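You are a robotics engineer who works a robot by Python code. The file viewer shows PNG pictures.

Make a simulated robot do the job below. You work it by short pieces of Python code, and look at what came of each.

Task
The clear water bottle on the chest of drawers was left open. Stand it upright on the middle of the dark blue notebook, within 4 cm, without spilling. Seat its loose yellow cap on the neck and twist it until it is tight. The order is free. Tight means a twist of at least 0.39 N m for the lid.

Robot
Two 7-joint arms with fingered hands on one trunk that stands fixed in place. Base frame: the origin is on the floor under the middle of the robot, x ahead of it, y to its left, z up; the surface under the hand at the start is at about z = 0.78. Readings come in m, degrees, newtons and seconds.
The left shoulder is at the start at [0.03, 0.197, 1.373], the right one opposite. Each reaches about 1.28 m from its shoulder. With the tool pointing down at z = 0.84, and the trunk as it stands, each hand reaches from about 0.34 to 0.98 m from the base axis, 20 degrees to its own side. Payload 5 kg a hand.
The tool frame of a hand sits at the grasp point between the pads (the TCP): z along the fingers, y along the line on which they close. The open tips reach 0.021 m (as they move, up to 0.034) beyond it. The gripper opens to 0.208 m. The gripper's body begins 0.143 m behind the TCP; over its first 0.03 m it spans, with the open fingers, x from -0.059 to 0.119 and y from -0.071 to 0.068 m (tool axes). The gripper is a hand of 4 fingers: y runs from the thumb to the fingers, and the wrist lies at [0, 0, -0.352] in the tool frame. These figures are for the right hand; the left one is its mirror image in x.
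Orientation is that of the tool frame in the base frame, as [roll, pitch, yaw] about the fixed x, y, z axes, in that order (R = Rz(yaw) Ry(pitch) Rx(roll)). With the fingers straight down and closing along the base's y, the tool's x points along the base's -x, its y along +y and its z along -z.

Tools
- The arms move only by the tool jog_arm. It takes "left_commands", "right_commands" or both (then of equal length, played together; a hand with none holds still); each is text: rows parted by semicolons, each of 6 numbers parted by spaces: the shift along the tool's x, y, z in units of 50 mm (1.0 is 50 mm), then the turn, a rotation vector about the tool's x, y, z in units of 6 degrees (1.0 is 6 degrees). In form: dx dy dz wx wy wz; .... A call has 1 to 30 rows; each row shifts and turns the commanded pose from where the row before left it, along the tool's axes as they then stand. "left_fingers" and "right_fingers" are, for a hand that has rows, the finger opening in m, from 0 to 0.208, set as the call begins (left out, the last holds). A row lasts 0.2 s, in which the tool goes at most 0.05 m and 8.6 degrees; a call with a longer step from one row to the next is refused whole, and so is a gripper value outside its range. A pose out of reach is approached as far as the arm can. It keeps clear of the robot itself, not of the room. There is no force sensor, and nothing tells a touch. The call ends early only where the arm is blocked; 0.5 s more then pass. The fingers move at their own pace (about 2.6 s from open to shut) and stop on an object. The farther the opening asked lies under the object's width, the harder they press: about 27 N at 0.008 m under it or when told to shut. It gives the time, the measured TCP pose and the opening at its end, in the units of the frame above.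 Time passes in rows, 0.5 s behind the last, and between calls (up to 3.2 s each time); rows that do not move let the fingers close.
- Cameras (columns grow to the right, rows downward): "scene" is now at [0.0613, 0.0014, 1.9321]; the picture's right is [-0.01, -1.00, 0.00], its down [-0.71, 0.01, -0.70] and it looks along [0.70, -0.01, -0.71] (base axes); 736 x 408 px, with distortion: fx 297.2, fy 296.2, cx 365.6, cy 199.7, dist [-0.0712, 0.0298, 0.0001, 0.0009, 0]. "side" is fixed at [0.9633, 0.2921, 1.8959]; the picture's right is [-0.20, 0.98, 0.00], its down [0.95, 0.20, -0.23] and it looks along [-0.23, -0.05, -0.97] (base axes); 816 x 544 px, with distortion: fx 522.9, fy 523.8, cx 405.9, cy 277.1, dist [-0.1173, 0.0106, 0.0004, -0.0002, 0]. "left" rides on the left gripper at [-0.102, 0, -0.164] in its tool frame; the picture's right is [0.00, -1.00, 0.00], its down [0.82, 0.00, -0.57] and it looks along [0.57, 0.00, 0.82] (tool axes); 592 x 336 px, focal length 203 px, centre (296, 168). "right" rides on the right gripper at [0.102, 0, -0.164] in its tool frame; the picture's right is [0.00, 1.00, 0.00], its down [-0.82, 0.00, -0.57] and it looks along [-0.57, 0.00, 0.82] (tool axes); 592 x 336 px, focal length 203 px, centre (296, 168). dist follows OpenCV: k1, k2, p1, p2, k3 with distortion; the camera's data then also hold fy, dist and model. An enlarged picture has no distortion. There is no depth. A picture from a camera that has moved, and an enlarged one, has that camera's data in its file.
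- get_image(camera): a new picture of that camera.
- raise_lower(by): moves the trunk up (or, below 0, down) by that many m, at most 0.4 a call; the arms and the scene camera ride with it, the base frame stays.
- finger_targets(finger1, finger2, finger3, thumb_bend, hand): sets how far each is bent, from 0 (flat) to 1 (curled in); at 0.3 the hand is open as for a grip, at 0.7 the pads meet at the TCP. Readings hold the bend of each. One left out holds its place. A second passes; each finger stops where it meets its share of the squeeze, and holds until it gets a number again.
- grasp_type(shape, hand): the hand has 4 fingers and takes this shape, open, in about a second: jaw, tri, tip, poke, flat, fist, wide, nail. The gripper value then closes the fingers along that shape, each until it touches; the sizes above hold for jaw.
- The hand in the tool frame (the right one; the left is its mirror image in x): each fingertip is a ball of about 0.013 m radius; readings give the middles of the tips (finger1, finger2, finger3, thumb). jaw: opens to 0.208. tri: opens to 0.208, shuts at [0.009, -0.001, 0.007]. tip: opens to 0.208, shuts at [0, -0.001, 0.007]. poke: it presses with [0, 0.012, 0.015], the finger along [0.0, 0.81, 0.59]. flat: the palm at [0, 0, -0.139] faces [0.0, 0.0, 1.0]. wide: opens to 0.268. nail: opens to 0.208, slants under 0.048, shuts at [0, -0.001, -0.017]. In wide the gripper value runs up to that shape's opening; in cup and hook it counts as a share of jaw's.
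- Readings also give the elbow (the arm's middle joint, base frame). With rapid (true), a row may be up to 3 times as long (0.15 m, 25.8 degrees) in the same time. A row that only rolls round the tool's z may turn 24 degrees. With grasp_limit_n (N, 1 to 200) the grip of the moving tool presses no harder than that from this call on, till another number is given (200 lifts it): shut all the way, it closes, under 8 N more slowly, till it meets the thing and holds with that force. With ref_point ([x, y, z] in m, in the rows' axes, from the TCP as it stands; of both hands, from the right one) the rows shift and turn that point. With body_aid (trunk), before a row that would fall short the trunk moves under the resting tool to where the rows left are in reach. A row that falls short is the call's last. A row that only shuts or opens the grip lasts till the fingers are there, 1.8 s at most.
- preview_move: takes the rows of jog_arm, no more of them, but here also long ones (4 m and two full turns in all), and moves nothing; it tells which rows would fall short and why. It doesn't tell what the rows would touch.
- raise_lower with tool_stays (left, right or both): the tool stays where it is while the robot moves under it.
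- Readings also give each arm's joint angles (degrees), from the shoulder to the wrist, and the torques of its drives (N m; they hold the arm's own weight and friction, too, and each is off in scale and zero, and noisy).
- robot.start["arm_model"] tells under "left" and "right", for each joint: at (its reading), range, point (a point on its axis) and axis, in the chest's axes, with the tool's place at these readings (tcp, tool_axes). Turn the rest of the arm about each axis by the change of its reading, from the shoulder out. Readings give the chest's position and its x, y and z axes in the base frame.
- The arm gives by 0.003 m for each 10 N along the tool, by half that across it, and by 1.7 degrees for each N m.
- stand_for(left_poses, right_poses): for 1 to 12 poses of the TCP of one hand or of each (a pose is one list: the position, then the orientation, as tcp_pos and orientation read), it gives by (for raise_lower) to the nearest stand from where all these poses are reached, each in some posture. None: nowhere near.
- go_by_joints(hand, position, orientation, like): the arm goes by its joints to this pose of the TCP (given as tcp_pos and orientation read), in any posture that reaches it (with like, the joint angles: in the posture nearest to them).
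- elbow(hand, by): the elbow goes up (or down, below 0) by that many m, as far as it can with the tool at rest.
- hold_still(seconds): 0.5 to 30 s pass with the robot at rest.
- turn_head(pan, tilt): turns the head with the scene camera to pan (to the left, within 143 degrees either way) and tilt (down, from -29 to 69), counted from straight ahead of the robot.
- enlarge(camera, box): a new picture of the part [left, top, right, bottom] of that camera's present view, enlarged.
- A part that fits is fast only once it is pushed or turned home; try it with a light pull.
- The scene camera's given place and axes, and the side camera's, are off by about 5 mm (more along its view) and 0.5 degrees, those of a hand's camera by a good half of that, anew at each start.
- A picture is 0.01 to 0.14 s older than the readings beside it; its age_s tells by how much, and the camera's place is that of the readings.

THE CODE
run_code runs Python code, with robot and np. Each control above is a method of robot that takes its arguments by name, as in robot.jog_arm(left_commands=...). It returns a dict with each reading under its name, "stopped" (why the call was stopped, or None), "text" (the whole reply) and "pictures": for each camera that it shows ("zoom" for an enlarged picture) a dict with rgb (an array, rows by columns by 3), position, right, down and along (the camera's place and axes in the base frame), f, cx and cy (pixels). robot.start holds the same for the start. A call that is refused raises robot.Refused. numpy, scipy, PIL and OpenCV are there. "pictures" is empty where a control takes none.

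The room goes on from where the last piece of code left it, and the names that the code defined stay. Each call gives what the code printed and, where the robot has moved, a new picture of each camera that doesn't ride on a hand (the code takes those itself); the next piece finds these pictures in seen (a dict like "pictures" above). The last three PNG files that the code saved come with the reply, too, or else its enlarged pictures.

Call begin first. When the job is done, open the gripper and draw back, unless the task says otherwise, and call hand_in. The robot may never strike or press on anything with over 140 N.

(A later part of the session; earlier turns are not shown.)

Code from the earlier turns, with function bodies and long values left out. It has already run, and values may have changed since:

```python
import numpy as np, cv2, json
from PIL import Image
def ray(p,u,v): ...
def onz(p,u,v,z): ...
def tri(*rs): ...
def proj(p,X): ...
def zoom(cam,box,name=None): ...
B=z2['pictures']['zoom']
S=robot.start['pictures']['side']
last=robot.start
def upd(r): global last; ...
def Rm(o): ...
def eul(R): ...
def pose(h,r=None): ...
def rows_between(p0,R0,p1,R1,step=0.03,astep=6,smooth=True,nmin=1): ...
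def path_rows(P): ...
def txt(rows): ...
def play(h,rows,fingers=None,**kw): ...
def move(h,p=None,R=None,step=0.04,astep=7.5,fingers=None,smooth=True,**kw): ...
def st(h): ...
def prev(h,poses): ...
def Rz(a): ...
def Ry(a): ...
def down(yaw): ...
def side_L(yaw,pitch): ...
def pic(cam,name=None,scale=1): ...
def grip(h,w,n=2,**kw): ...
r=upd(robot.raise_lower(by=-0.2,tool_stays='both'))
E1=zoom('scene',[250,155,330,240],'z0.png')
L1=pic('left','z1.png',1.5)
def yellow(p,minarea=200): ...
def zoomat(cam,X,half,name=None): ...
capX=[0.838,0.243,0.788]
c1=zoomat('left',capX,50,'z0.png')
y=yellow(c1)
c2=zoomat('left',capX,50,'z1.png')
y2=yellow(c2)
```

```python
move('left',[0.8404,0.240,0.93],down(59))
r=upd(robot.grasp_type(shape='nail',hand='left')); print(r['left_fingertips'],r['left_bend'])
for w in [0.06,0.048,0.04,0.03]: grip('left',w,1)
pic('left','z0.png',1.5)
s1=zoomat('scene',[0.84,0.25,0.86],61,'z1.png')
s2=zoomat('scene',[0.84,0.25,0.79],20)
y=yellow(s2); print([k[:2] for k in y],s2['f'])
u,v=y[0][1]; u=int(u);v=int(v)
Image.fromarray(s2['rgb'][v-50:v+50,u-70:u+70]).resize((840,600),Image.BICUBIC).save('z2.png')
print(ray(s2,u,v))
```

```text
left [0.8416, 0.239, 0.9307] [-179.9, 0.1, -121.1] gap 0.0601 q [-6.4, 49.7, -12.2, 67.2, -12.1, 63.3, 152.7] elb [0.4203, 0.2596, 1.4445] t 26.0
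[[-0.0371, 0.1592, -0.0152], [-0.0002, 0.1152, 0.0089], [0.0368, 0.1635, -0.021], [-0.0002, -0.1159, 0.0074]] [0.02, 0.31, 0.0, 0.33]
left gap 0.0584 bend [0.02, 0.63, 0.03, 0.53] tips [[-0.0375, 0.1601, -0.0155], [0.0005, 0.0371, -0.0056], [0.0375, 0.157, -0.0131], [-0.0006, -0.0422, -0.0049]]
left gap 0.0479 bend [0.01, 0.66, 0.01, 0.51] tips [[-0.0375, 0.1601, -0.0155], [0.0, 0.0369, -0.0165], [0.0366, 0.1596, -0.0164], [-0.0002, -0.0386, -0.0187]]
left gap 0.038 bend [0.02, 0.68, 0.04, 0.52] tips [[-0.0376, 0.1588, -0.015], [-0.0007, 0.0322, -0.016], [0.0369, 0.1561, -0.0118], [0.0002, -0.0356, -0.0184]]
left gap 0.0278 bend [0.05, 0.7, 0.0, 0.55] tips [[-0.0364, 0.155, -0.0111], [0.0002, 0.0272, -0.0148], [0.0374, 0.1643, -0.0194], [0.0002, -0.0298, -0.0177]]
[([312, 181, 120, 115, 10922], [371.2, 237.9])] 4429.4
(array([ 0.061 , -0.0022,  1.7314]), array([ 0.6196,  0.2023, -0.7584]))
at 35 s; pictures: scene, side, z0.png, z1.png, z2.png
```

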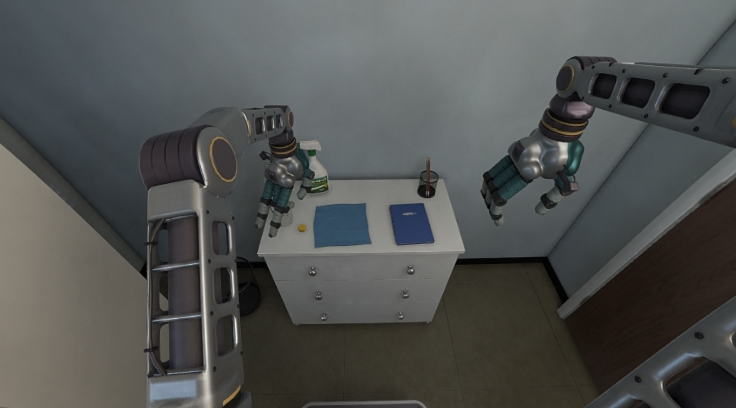

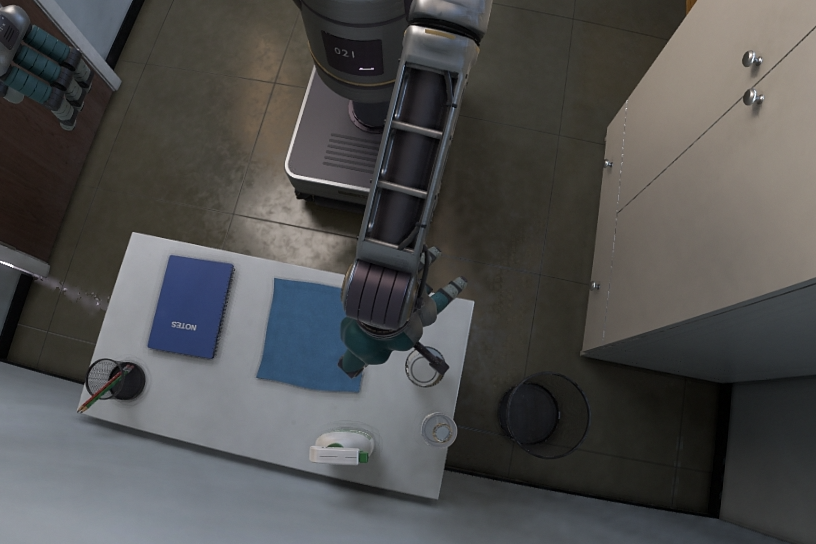

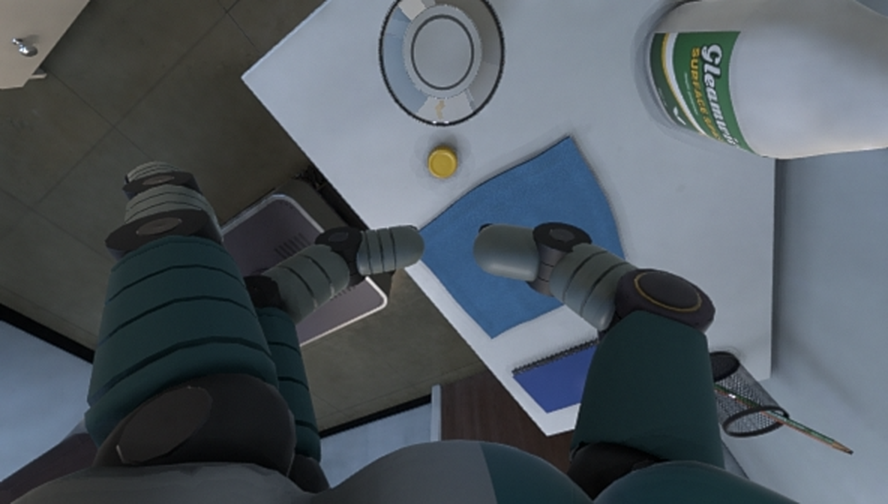

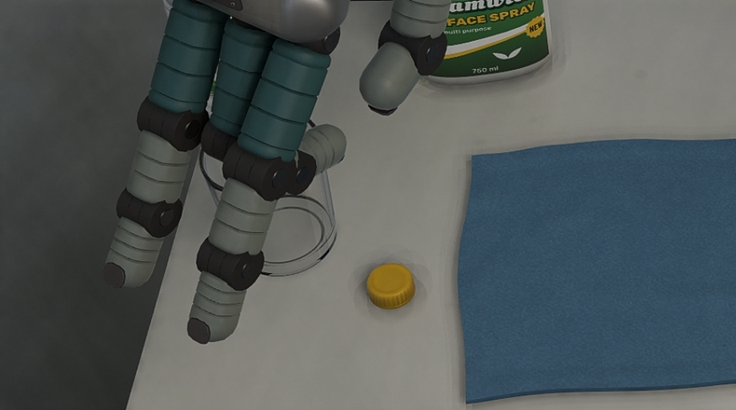

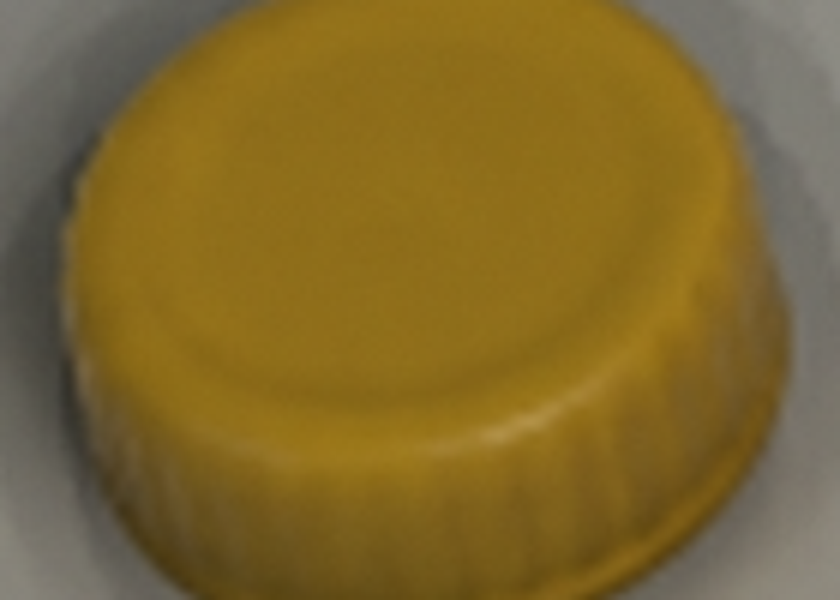

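```python
r=upd(robot.grasp_type(shape='tip',hand='left'))
grip('left',0.048,1)
move('left',[0.8404,0.2400,0.83],down(59),step=0.02)
c3=zoomat('left',[0.8404,0.24,0.787],60,'z0.png'); y3=yellow(c3); print(onz(c3,*y3[0][1],0.787))
def tipsW(h):
    p,R=pose(h); return np.array([p+R@np.array(t) for t in last[h+'_fingertips']])
def step(h,d=(0,0,0),w=(0,0,0),n=1,fingers=None,**kw):
    # d (m) and w (deg) in base axes
    p,R=pose(h)
    row=np.r_[R.T@np.array(d,float)/0.05,R.T@np.array(w,float)/6]/n
    return play(h,[row]*n,fingers,**kw)
def rep(h):
    T=tipsW(h)
    print(last[h+'_tcp_pos'],last[h+'_orientation'],'gap',last[h+'_finger_gap'],'f2',last[h+'_fingertips'][1],'th',last[h+'_fingertips'][3],'tq',last[h+'_joint torques'])
rep('left')
step('left',(0,0,-0.018),n=3); rep('left')
for i in range(4):
    step('left',(0,0,-0.002)); rep('left')
c4=zoomat('left',[0.8404,0.24,0.787],60,'z1.png'); y4=yellow(c4); print(onz(c4,*y4[0][1],0.787))
s1=zoomat('scene',[0.84,0.25,0.80],40,'z2.png')
```

```text
left gap 0.0472 bend [0.0, 0.61, 0.0, 0.61] tips [[-0.0367, 0.1645, -0.0193], [0.0004, 0.0357, 0.0082], [0.0369, 0.1629, -0.0168], [-0.0002, -0.0394, 0.0058]]
left [0.8406, 0.24, 0.8287] [-179.9, -0.4, -121.2] gap 0.0472 q [-3.7, 55.6, -11.9, 68.9, -11.9, 55.6, 152.4] elb [0.4493, 0.2586, 1.3993] t 41.2
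[0.8399 0.2413 0.787 ]
[0.8406, 0.24, 0.8287] [-179.9, -0.4, -121.2] gap 0.0472 f2 [0.0004, 0.0357, 0.0082] th [-0.0002, -0.0394, 0.0058] tq [-16.84, -49.22, 4.42, -20.56, 0.2, 0.24, 0.05]
[0.8401, 0.2405, 0.8102] [-179.9, -0.4, -121.2] gap 0.0472 f2 [0.0004, 0.0357, 0.0082] th [-0.0002, -0.0394, 0.0058] tq [-16.65, -50.78, 3.67, -19.66, 0.28, 0.14, 0.09]
[0.8406, 0.2386, 0.8091] [-179.9, -0.4, -121.2] gap 0.0472 f2 [0.0004, 0.0357, 0.0082] th [-0.0002, -0.0394, 0.0058] tq [-17.86, -49.95, 3.74, -20.2, 0.13, 0.26, 0.1]
[0.8413, 0.2398, 0.8068] [-179.9, -0.4, -121.2] gap 0.0472 f2 [0.0004, 0.0357, 0.0082] th [-0.0002, -0.0394, 0.0058] tq [-17.07, -51.05, 3.78, -19.98, 0.19, 0.16, 0.08]
[0.8404, 0.2382, 0.8046] [-179.9, -0.4, -121.2] gap 0.0472 f2 [0.0004, 0.0357, 0.0082] th [-0.0002, -0.0394, 0.0058] tq [-16.08, -50.31, 3.88, -19.91, 0.22, 0.22, -0.04]
[0.8412, 0.2395, 0.8042] [-179.8, -0.3, -121.2] gap 0.0471 f2 [0.0004, 0.0357, 0.0082] th [-0.0002, -0.0394, 0.0058] tq [-17.0, -48.33, 3.83, -18.72, 0.34, 0.32, 0.13]
[0.8387 0.2372 0.787 ]
at 44 s; pictures: scene, side, z0.png, z1.png, z2.png
```

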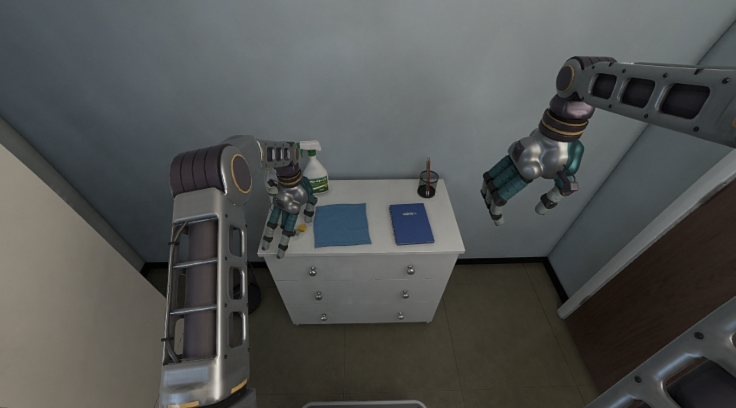

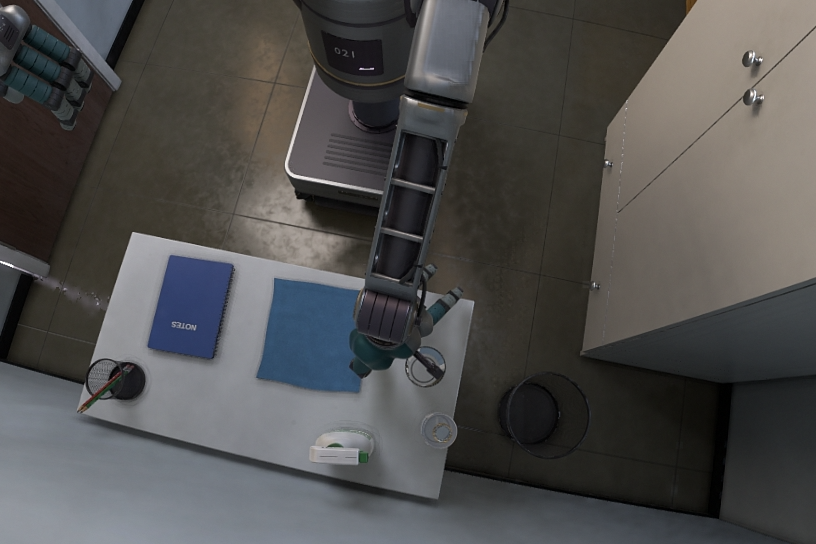

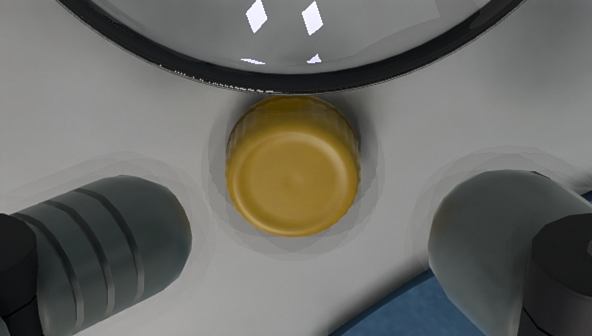

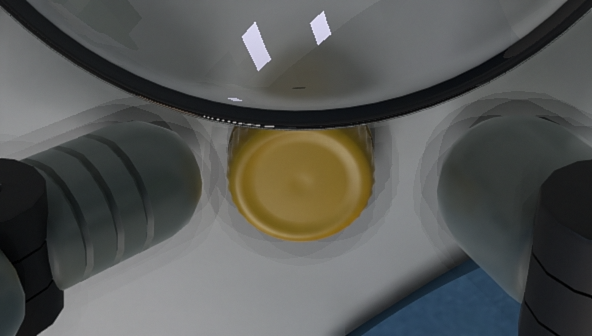

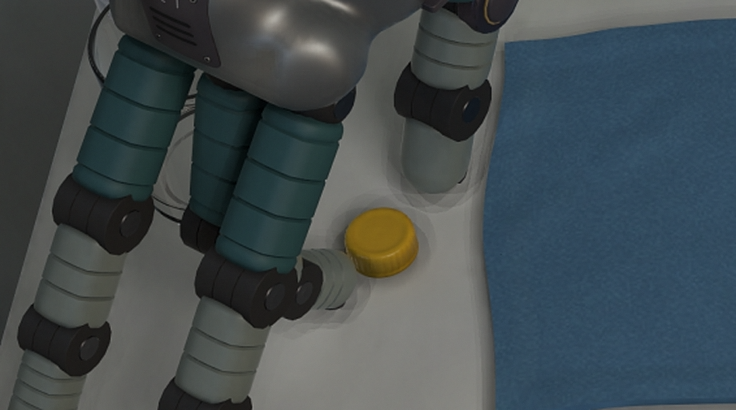

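```python
step('left',(0,0,0.003)); rep('left')
p,R=pose('left')
step('left',R[:,1]*0.0035); rep('left')
step('left',(0,0,-0.002)); rep('left')
step('left',(0,0,-0.001)); rep('left')
c4=zoomat('left',[0.8404,0.24,0.787],60,'z0.png')
grip('left',0.0,6,grasp_limit_n=6); rep('left')
c4=zoomat('left',[0.8404,0.24,0.787],60,'z1.png')
s1=zoomat('scene',[0.84,0.25,0.80],40,'z2.png')
```

```text
[0.8402, 0.2386, 0.8067] [-179.8, -0.3, -121.2] gap 0.0478 f2 [0.0004, 0.0357, 0.0082] th [-0.0006, -0.0401, 0.0059] tq [-16.89, -48.81, 3.37, -20.01, 0.3, 0.3, 0.0]
[0.8366, 0.2411, 0.8063] [-179.9, -0.4, -121.2] gap 0.0478 f2 [0.0004, 0.0357, 0.0082] th [-0.0006, -0.0401, 0.0059] tq [-16.31, -50.0, 4.13, -19.95, 0.15, 0.12, 0.06]
[0.8387, 0.2398, 0.8034] [-179.9, -0.4, -121.2] gap 0.0479 f2 [0.0004, 0.0357, 0.0082] th [-0.0006, -0.0401, 0.0059] tq [-16.31, -49.51, 2.95, -19.5, 0.03, 0.35, 0.09]
[0.8381, 0.2416, 0.8036] [-179.8, -0.3, -121.2] gap 0.0479 f2 [0.0004, 0.0357, 0.0082] th [-0.0006, -0.0401, 0.0059] tq [-16.11, -49.47, 3.86, -19.2, 0.1, 0.32, -0.02]
left gap 0.0272 bend [0.24, 0.66, 0.23, 0.64] tips [[-0.0364, 0.1267, 0.005], [0.0001, 0.0253, 0.0078], [0.0376, 0.1275, 0.0055], [-0.0005, -0.029, 0.0058]]
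[0.8377, 0.2406, 0.8036] [-179.7, -0.3, -121.3] gap 0.0272 f2 [0.0001, 0.0253, 0.0078] th [-0.0005, -0.029, 0.0058] tq [-15.42, -47.24, 3.17, -18.52, 0.02, 0.41, 0.07]
at 49 s; pictures: scene, side, z0.png, z1.png, z2.png
```

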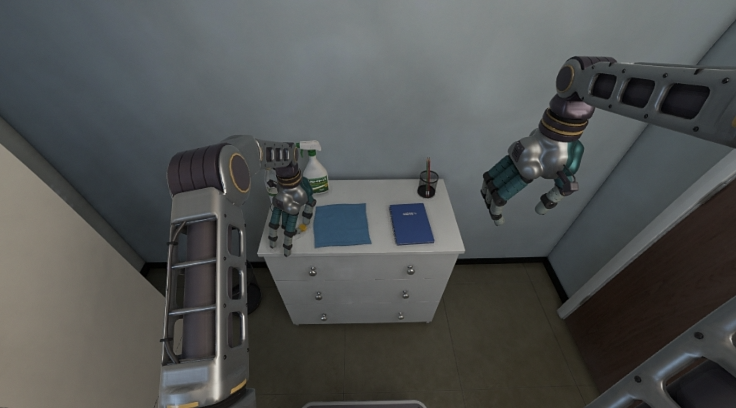

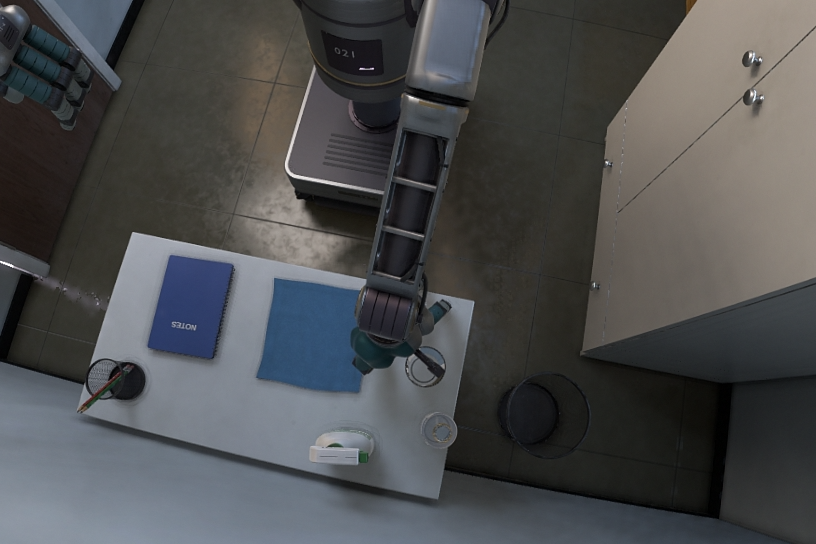

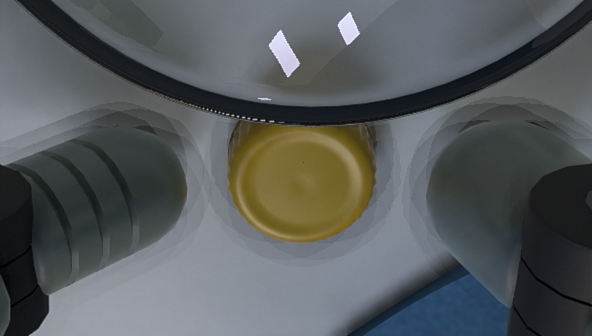

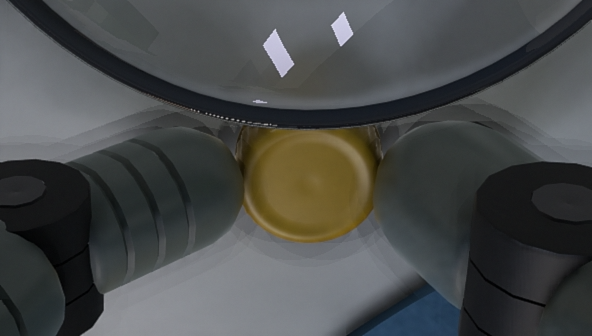

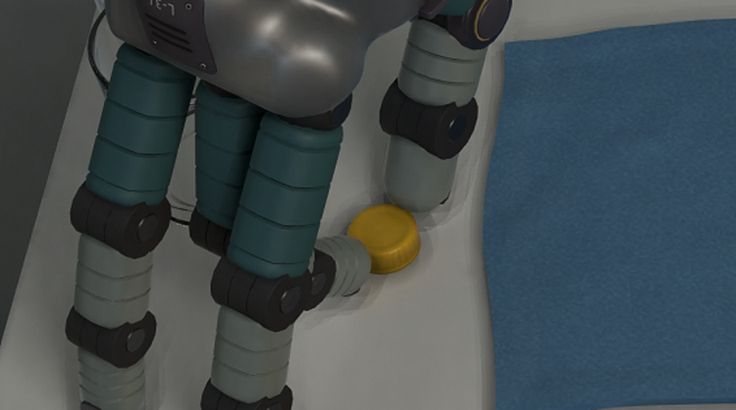

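```python
zc=last['left_tcp_pos'][2]
step('left',(0,0,0.024),n=4); rep('left')
step('left',(0,0,0.10),n=5); rep('left')
p,R=pose('left')
c5=zoomat('left',p+R@[0,0,0.013],60,'z0.png')
s1=zoomat('scene',p,40,'z1.png')
```

```text
[0.8366, 0.2421, 0.8265] [-180.0, -0.4, -121.4] gap 0.0269 f2 [0.0001, 0.0253, 0.0078] th [-0.0005, -0.029, 0.0058] tq [-17.31, -48.36, 3.82, -21.08, 0.36, 0.17, -0.01]
[0.8373, 0.2412, 0.9267] [179.9, -0.4, -121.3] gap 0.0269 f2 [0.0001, 0.0253, 0.0078] th [-0.0005, -0.029, 0.0058] tq [-16.41, -48.72, 4.36, -22.19, 0.19, 0.18, -0.01]
at 51 s; pictures: scene, side, z0.png, z1.png
```

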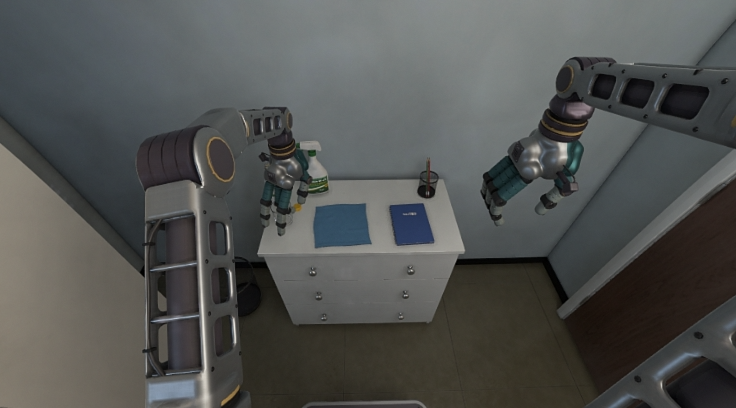

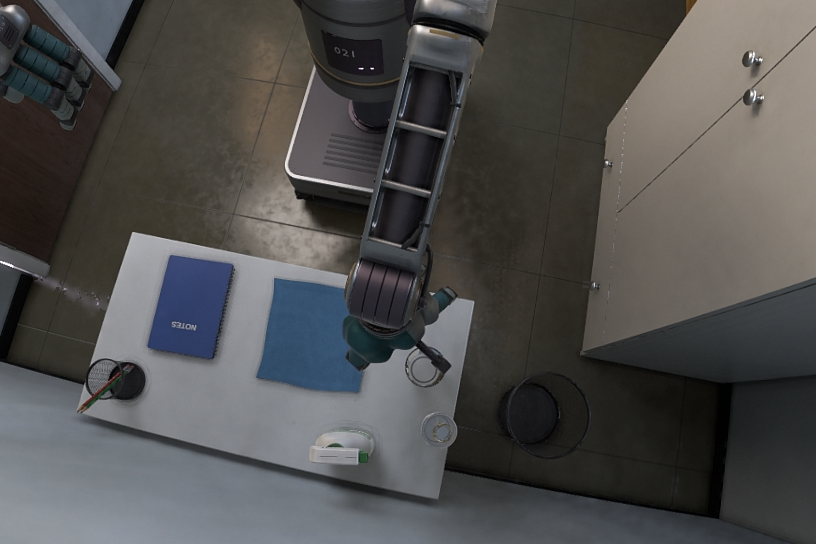

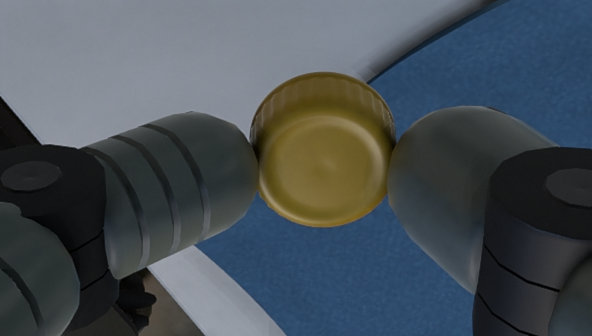

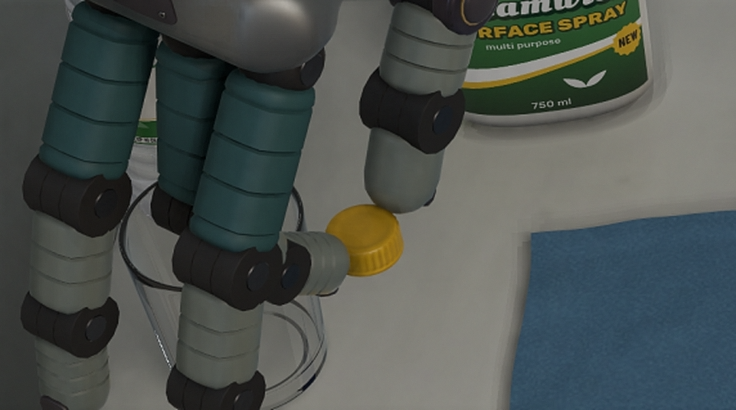

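```python
move('right',[0.55,-0.55,1.15],down(0))
prev('left',[([0.81,0.10,0.93],down(40)),([0.80,-0.20,0.90],down(0)),([0.80,-0.20,0.81],down(0))])
move('left',[0.81,0.10,0.93],down(40))
move('left',[0.80,-0.20,0.88],down(0))
N1=pic('left','z0.png',1.5)
move('left',[0.80,-0.20,0.83],down(0),step=0.02)
N2=pic('left','z1.png',1.5)
s1=zoomat('scene',[0.8,-0.2,0.8],50,'z2.png')
rep('left')
```

```text
right [0.5499, -0.5497, 1.1504] [180.0, 0.0, -180.0] gap 0.1003 q [30.0, 8.9, 8.3, 91.0, -20.8, 73.4, -107.1] elb [0.1321, -0.4045, 1.5919] t 53.7
every row is in reach
left fingertips at the last pose, as now bent (base frame): [[0.838, -0.074, 0.804], [0.801, -0.174, 0.802], [0.764, -0.073, 0.804], [0.801, -0.228, 0.804]]
left [0.8097, 0.101, 0.9288] [-179.8, 0.1, -139.9] gap 0.0268 q [-13.6, 49.5, -7.3, 73.9, -16.4, 60.6, 147.3] elb [0.4098, 0.2119, 1.4647] t 55.4
left [0.7994, -0.2, 0.88] [179.8, -0.1, 179.8] gap 0.0001 q [-25.9, 69.7, 2.9, 52.7, -22.2, 68.5, 127.1] elb [0.4429, 0.051, 1.3622] t 59.1
left [0.7999, -0.1995, 0.8302] [179.8, -0.2, 179.8] gap 0.0001 q [-25.2, 72.8, 2.0, 53.0, -22.1, 65.0, 127.1] elb [0.452, 0.0403, 1.3378] t 60.6
[0.7999, -0.1995, 0.8302] [179.8, -0.2, 179.8] gap 0.0001 f2 [0.0, 0.0097, 0.0091] th [0.0001, -0.014, 0.0052] tq [-16.27, -54.58, 6.4, -21.29, -0.07, -0.02, 0.11]
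at 61 s; pictures: scene, side, z0.png, z1.png, z2.png
```

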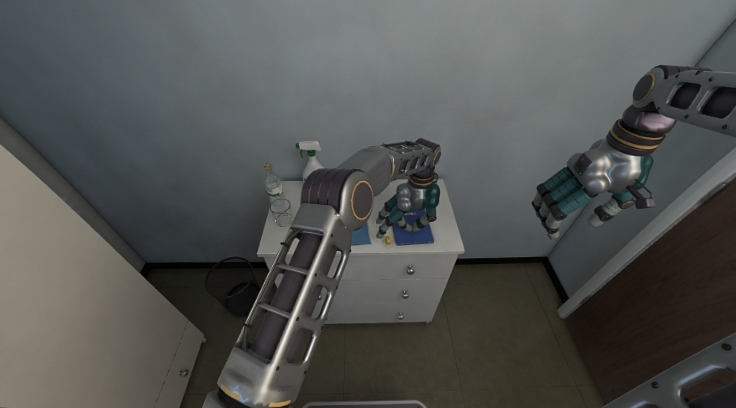

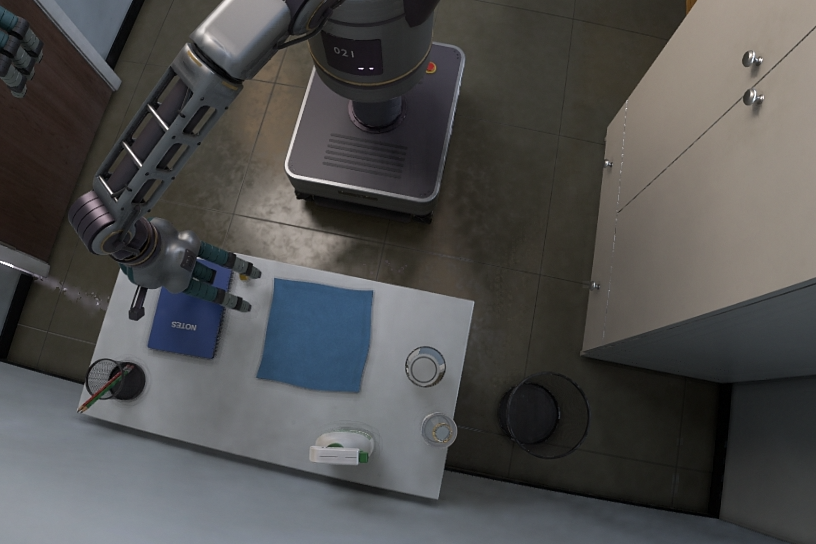

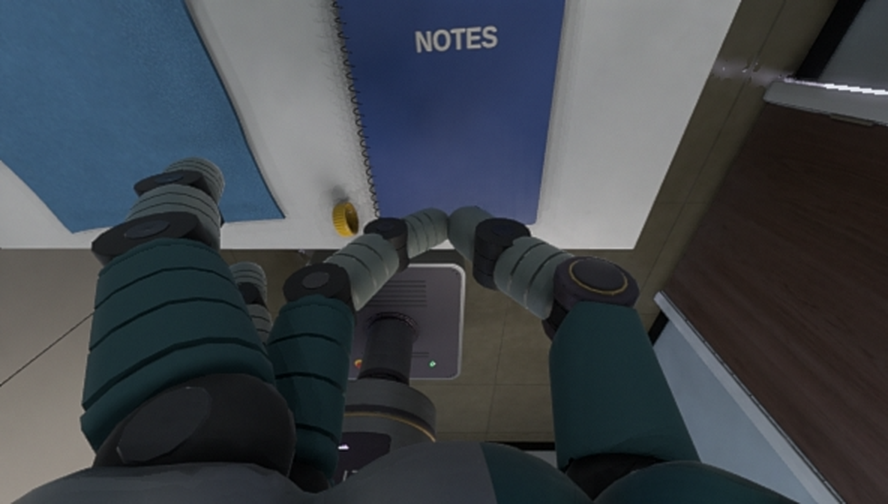

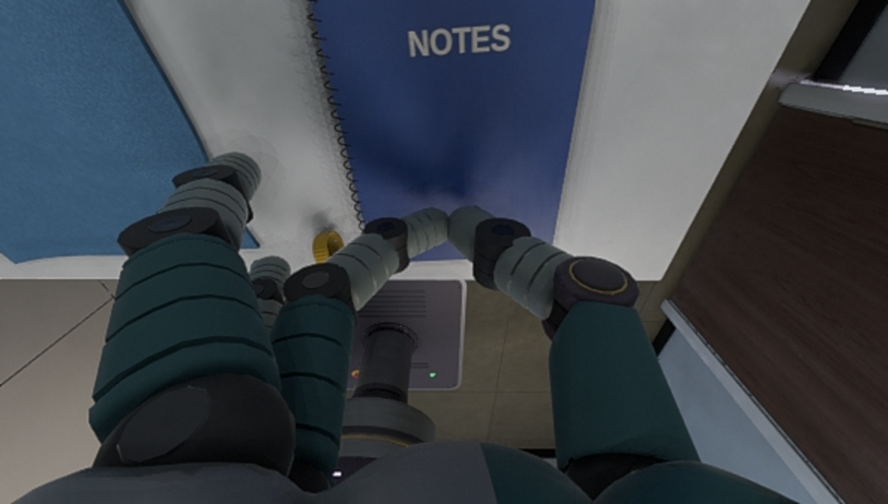

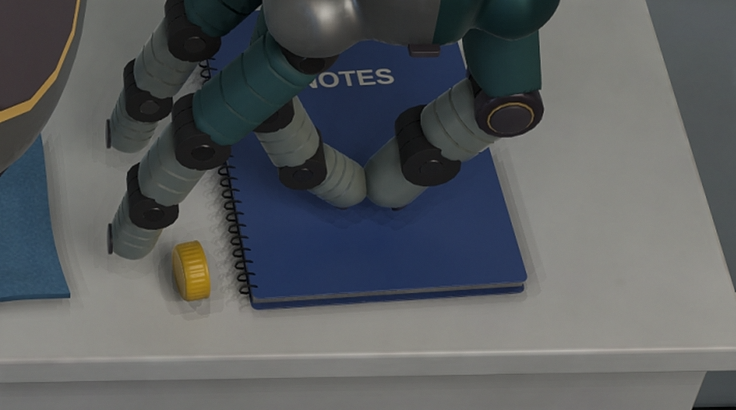

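```python
for P in (N1,N2,s1):
    y=yellow(P,30); print([(k[0],k[1],onz(P,*k[1],0.797)) for k in y[:2]])
step('left',(0,0,0.06),n=3)
X=[0.76,-0.10,0.797]
for i in range(2):
    s=zoomat('scene',X,25,'z0.png'); y=yellow(s); print([(k[0],k[1],onz(s,*k[1],0.797)) for k in y[:1]])
    if i==0: upd(robot.hold_still(seconds=1.0))
c=zoomat('left',X,50,'z1.png'); y=yellow(c); print([(k[0],k[1],onz(c,*k[1],0.797)) for k in y[:1]])
```

```text
[([222, 136, 16, 21, 267], [229.6, 146.0], array([ 0.7662, -0.1082,  0.797 ]))]
[([209, 155, 19, 21, 248], [216.8, 163.4], array([ 0.7716, -0.1072,  0.797 ]))]
[([173, 242, 37, 59, 1507], [193.0, 270.4], array([ 0.7607, -0.0991,  0.797 ])), ([0, 69, 58, 52, 441], [24.0, 102.7], array([ 0.882 , -0.0091,  0.797 ]))]
[([329, 150, 75, 118, 6387], [368.5, 208.0], array([ 0.7606, -0.0989,  0.797 ]))]
[([329, 150, 75, 118, 6058], [369.8, 207.7], array([ 0.7609, -0.0993,  0.797 ]))]
[([278, 89, 100, 131, 9577], [326.6, 154.1], array([ 0.765 , -0.1072,  0.797 ]))]
at 63 s; pictures: scene, side, z0.png, z1.png
```

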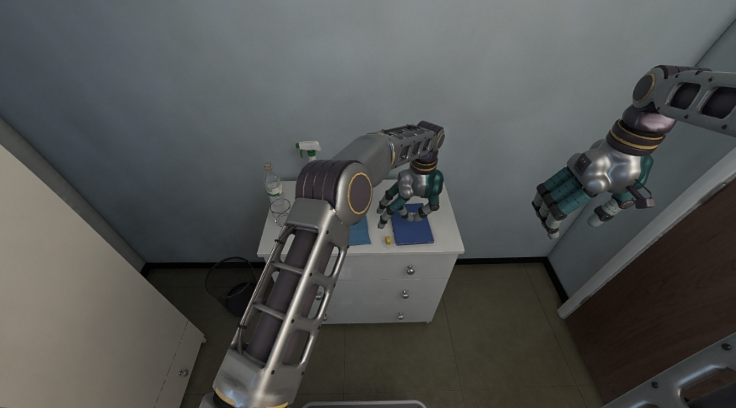

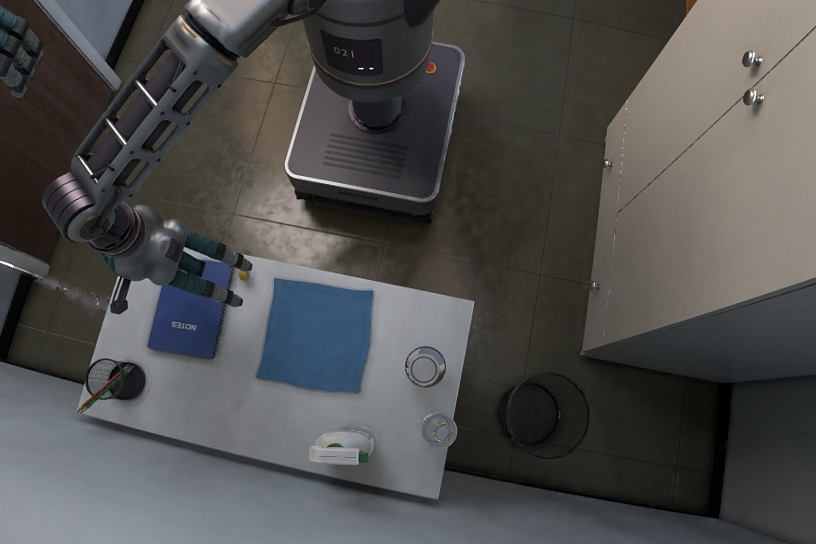

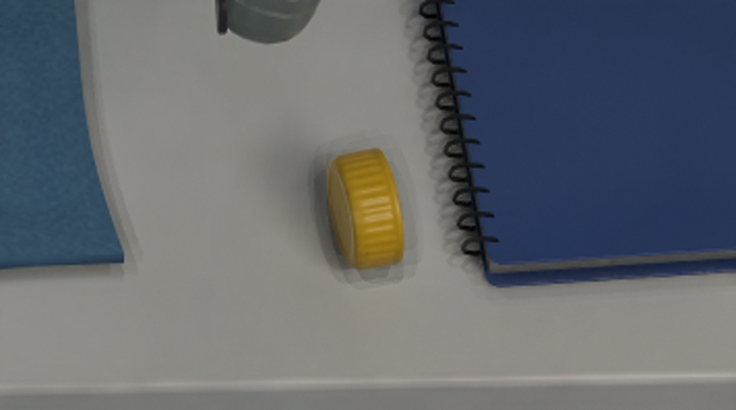

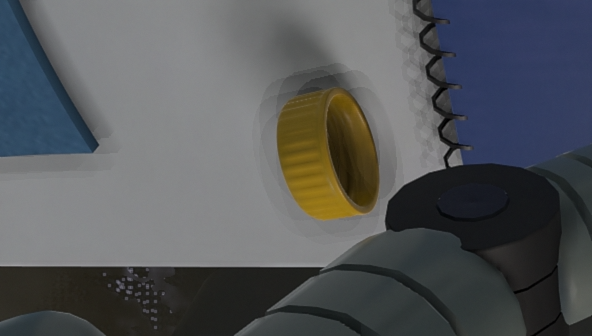

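```python
move('left',[0.76,-0.15,1.05],down(0))
r=upd(robot.grasp_type(shape='jaw',hand='left'))
move('left',[0.66,0.35,1.12],down(0),fingers=0.12,grasp_limit_n=200)
for yaw,pitch in [(-25,10),(-30,10),(-35,10),(-40,10),(-30,5)]:
    R=side_L(yaw,pitch); g=np.array([0.998,0.37,0.895])
    print('==',yaw,pitch)
    prev('left',[(g-0.16*R[:,2]+[0,0,0.15],R),(g-0.16*R[:,2],R),(g,R),(g+[0,0,0.12],R),([0.88,0.33,1.015],R),([0.857,-0.203,1.0],side_L(-55,pitch)),([0.857,-0.203,0.905],side_L(-55,pitch))])
```

```text
left [0.7601, -0.1501, 1.0479] [-179.6, 0.3, -179.7] gap 0.0001 q [-27.7, 53.3, 2.5, 62.0, -19.8, 75.2, 126.5] elb [0.3908, 0.1042, 1.4735] t 64.5
left [0.6583, 0.3518, 1.1188] [-179.8, 0.3, -179.8] gap 0.1202 q [1.3, 18.5, -3.4, 90.4, -19.9, 70.3, 92.3] elb [0.2234, 0.356, 1.5807] t 70.4
== -25 10
every row is in reach
left fingertips at the last pose, as now bent (base frame): [[0.923, -0.175, 0.939], [0.92, -0.169, 0.903], [0.916, -0.164, 0.866], [0.797, -0.253, 0.903]]
== -30 10
every row is in reach
left fingertips at the last pose, as now bent (base frame): [[0.923, -0.175, 0.939], [0.92, -0.169, 0.903], [0.916, -0.164, 0.866], [0.797, -0.253, 0.903]]
== -35 10
every row is in reach
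left fingertips at the last pose, as now bent (base frame): [[0.923, -0.175, 0.939], [0.92, -0.169, 0.903], [0.917, -0.164, 0.866], [0.797, -0.253, 0.903]]
== -40 10
every row is in reach
left fingertips at the last pose, as now bent (base frame): [[0.923, -0.175, 0.939], [0.92, -0.169, 0.903], [0.917, -0.164, 0.866], [0.797, -0.253, 0.903]]
== -30 5
every row is in reach
left fingertips at the last pose, as now bent (base frame): [[0.921, -0.173, 0.94], [0.92, -0.169, 0.903], [0.918, -0.167, 0.866], [0.797, -0.253, 0.904]]
at 70 s; pictures: scene, side
```

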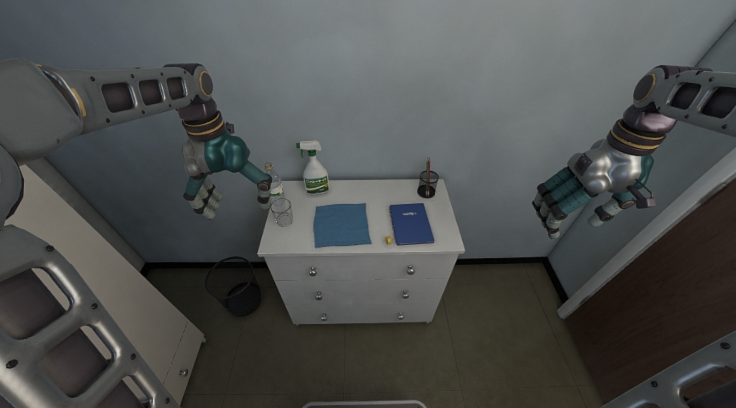

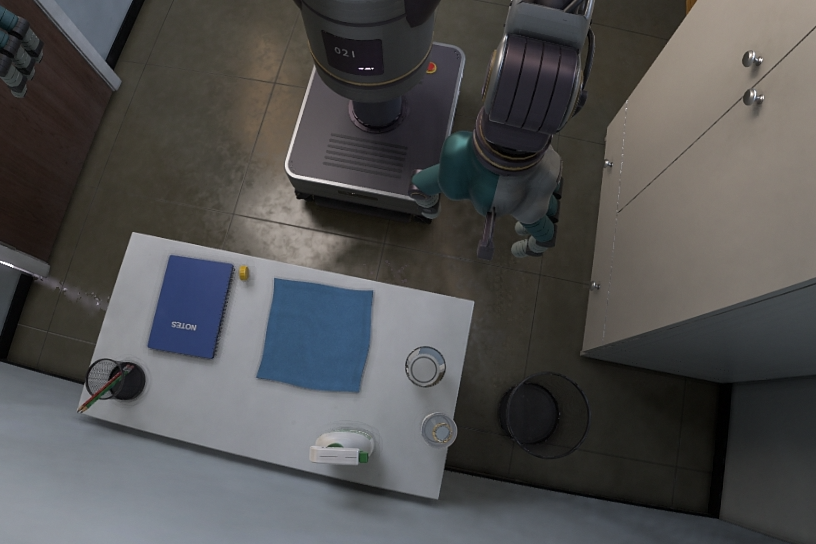

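```python
RB=side_L(-33,10); g=np.array([0.998,0.37,0.895])
move('left',[0.76,0.44,1.08],side_L(-15,50))
move('left',g-0.16*RB[:,2]+[0,0,0.06],RB)
B1=pic('left','z0.png',1.5); print({a:b for a,b in B1.items() if a!='rgb'})
B1z=zoomat('left',[0.998,0.37,0.885],130,'z1.png'); print({a:b for a,b in B1z.items() if a!='rgb'})
```

```text
left [0.7623, 0.4387, 1.0803] [179.9, 39.6, 164.6] gap 0.1203 q [31.9, 13.4, 9.9, 106.4, 15.6, 23.1, 32.3] elb [0.1641, 0.4255, 1.579] t 73.2
left [0.8663, 0.4553, 0.9831] [-180.0, 79.9, 147.2] gap 0.1203 q [69.6, 53.5, 45.4, 90.0, 59.0, 36.5, -49.1] elb [0.197, 0.6296, 1.2874] t 76.0
{'position': array([0.7452, 0.5327, 1.1132]), 'right': array([-0.5425, -0.84  ,  0.0051]), 'down': array([-0.5952,  0.38  , -0.7081]), 'along': array([ 0.5929, -0.3872, -0.7061]), 'f': 203.3, 'cx': 296.0, 'cy': 168.0, 'age_s': 0.08}
{'position': array([0.7452, 0.5327, 1.1132]), 'right': array([-0.5425, -0.84  ,  0.0051]), 'down': array([-0.5952,  0.38  , -0.7081]), 'along': array([ 0.5929, -0.3872, -0.7061]), 'f': 461.6, 'cx': 298.3, 'cy': 231.6, 'age_s': 0.08}
at 76 s; pictures: scene, side, z0.png, z1.png
```

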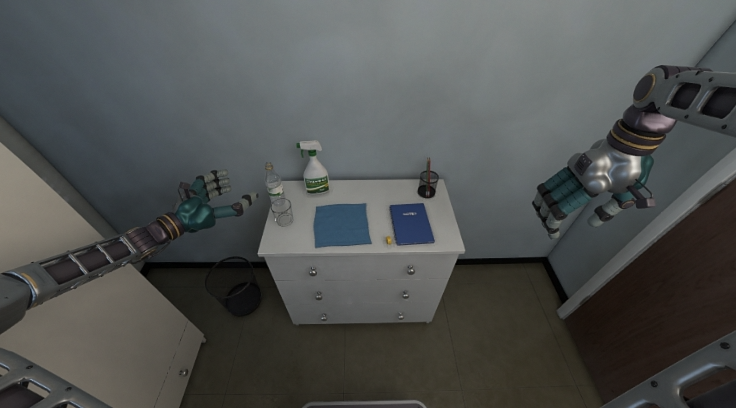

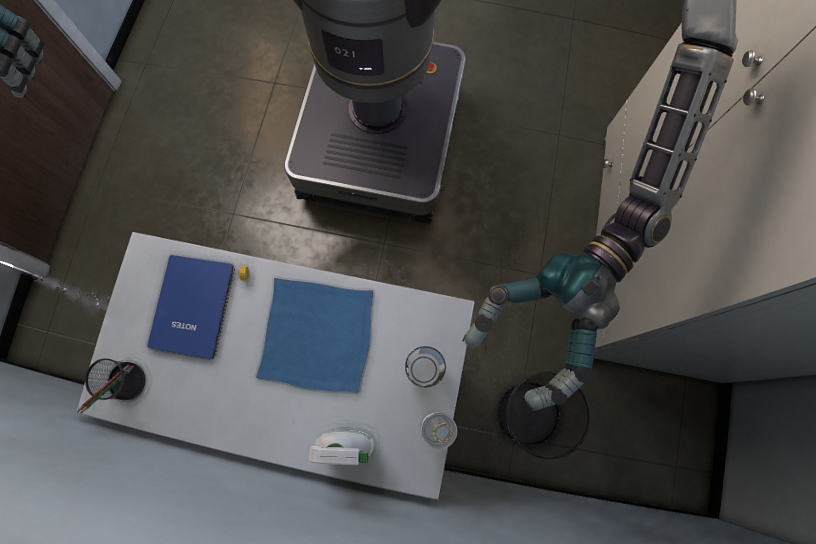

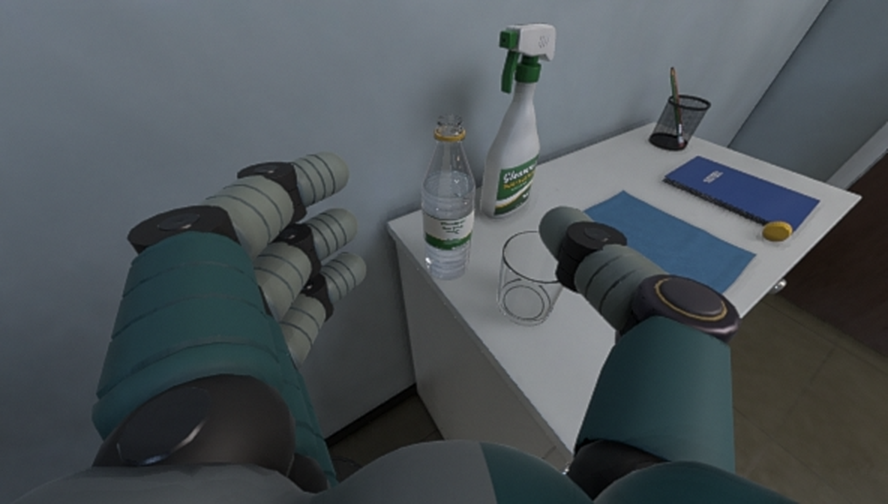

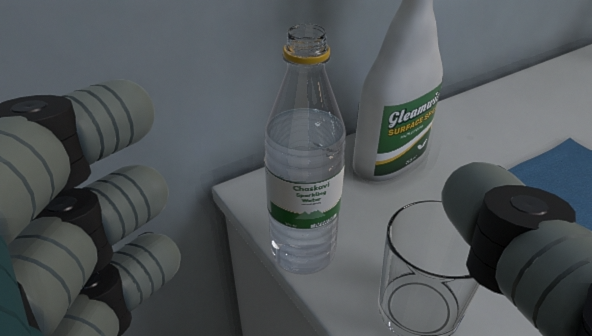

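```python
print('neck top',tri(ray(B1z,306,33),ray(B,485,414)),tri(ray(B1z,306,33),ray(E1,264,44)))
print('base',onz(B1z,303,253,0.781))
print('glass top',tri(ray(B1z,432,240),ray(B,426,189)),tri(ray(B1z,432,240),ray(E1,325,243)),'glass base',onz(B1z,420,308,0.785))
def on_axis(p,u,v,xy):
    o,d=ray(p,u,v); t=((np.array(xy)-o[:2])@d[:2])/(d[:2]@d[:2]); X=o+t*d
    return X[2],np.linalg.norm(X[:2]-xy)
ax=np.array([0.998,0.366])
for nm,(u,v) in dict(top=(306,33),ring=(306,51),water=(305,130),lblT=(305,163),base=(303,253)).items(): print(nm,on_axis(B1z,u,v,ax))
for nm,(u,v) in dict(a=(288,33),b=(325,33),c=(283,51),d=(330,51),e=(266,135),f=(345,135),g=(266,170),h=(344,170),i=(273,245),j=(335,245)).items(): print(nm,on_axis(B1z,u,v,ax))
move('left',g-0.12*RB[:,2]+[0,0,0.01],RB,step=0.02)
B2z=zoomat('left',[0.998,0.37,0.885],140)
Image.fromarray(B2z['rgb']).resize((1184,672),Image.LANCZOS).save('z0.png')
B2n=zoomat('left',[0.998,0.366,0.975],50,'z1.png')
zoomat('side',[0.95,0.40,0.88],110,'z2.png');
```

```text
neck top (array([1.0003, 0.3626, 0.9917]), [0.0012, 0.0012]) (array([0.9838, 0.3735, 1.0014]), [0.0021, 0.0021])
base [0.9969 0.3627 0.781 ]
glass top (array([0.8901, 0.3172, 0.8664]), [0.0016, 0.0016]) (array([0.8821, 0.3292, 0.8763]), [0.0031, 0.0031]) glass base [0.8855 0.3148 0.785 ]
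top (np.float64(0.9931217628913647), np.float64(0.0027079673706245522))
ring (np.float64(0.9812732799483317), np.float64(0.0029086691333328777))
water (np.float64(0.9203256109599433), np.float64(0.003181550730653514))
lblT (np.float64(0.889512698036116), np.float64(0.003656399371944648))
base (np.float64(0.7820111231763356), np.float64(0.0033706831130578202))
a (np.float64(0.9931137225259459), np.float64(0.008957546240642444))
b (np.float64(0.9935157671243311), np.float64(0.014998209078414993))
c (np.float64(0.9813411382540922), np.float64(0.01241051424313399))
d (np.float64(0.9819197804496805), np.float64(0.018852676436064277))
e (np.float64(0.9170497547447709), np.float64(0.02655682656298709))
f (np.float64(0.9186476110271626), np.float64(0.033658411933892185))
g (np.float64(0.8840279549905211), np.float64(0.02802068345192369))
h (np.float64(0.8859784964539617), np.float64(0.0353640325978141))
i (np.float64(0.7950723546326681), np.float64(0.025316383476625674))
j (np.float64(0.7976428013683128), np.float64(0.033513294851862614))
left [0.8984, 0.4344, 0.9264] [-179.6, 80.2, 147.1] gap 0.1203 q [65.5, 60.7, 43.9, 84.4, 57.9, 35.5, -51.1] elb [0.2352, 0.6265, 1.2385] t 77.6
at 78 s; pictures: scene, side, z0.png, z1.png, z2.png
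```

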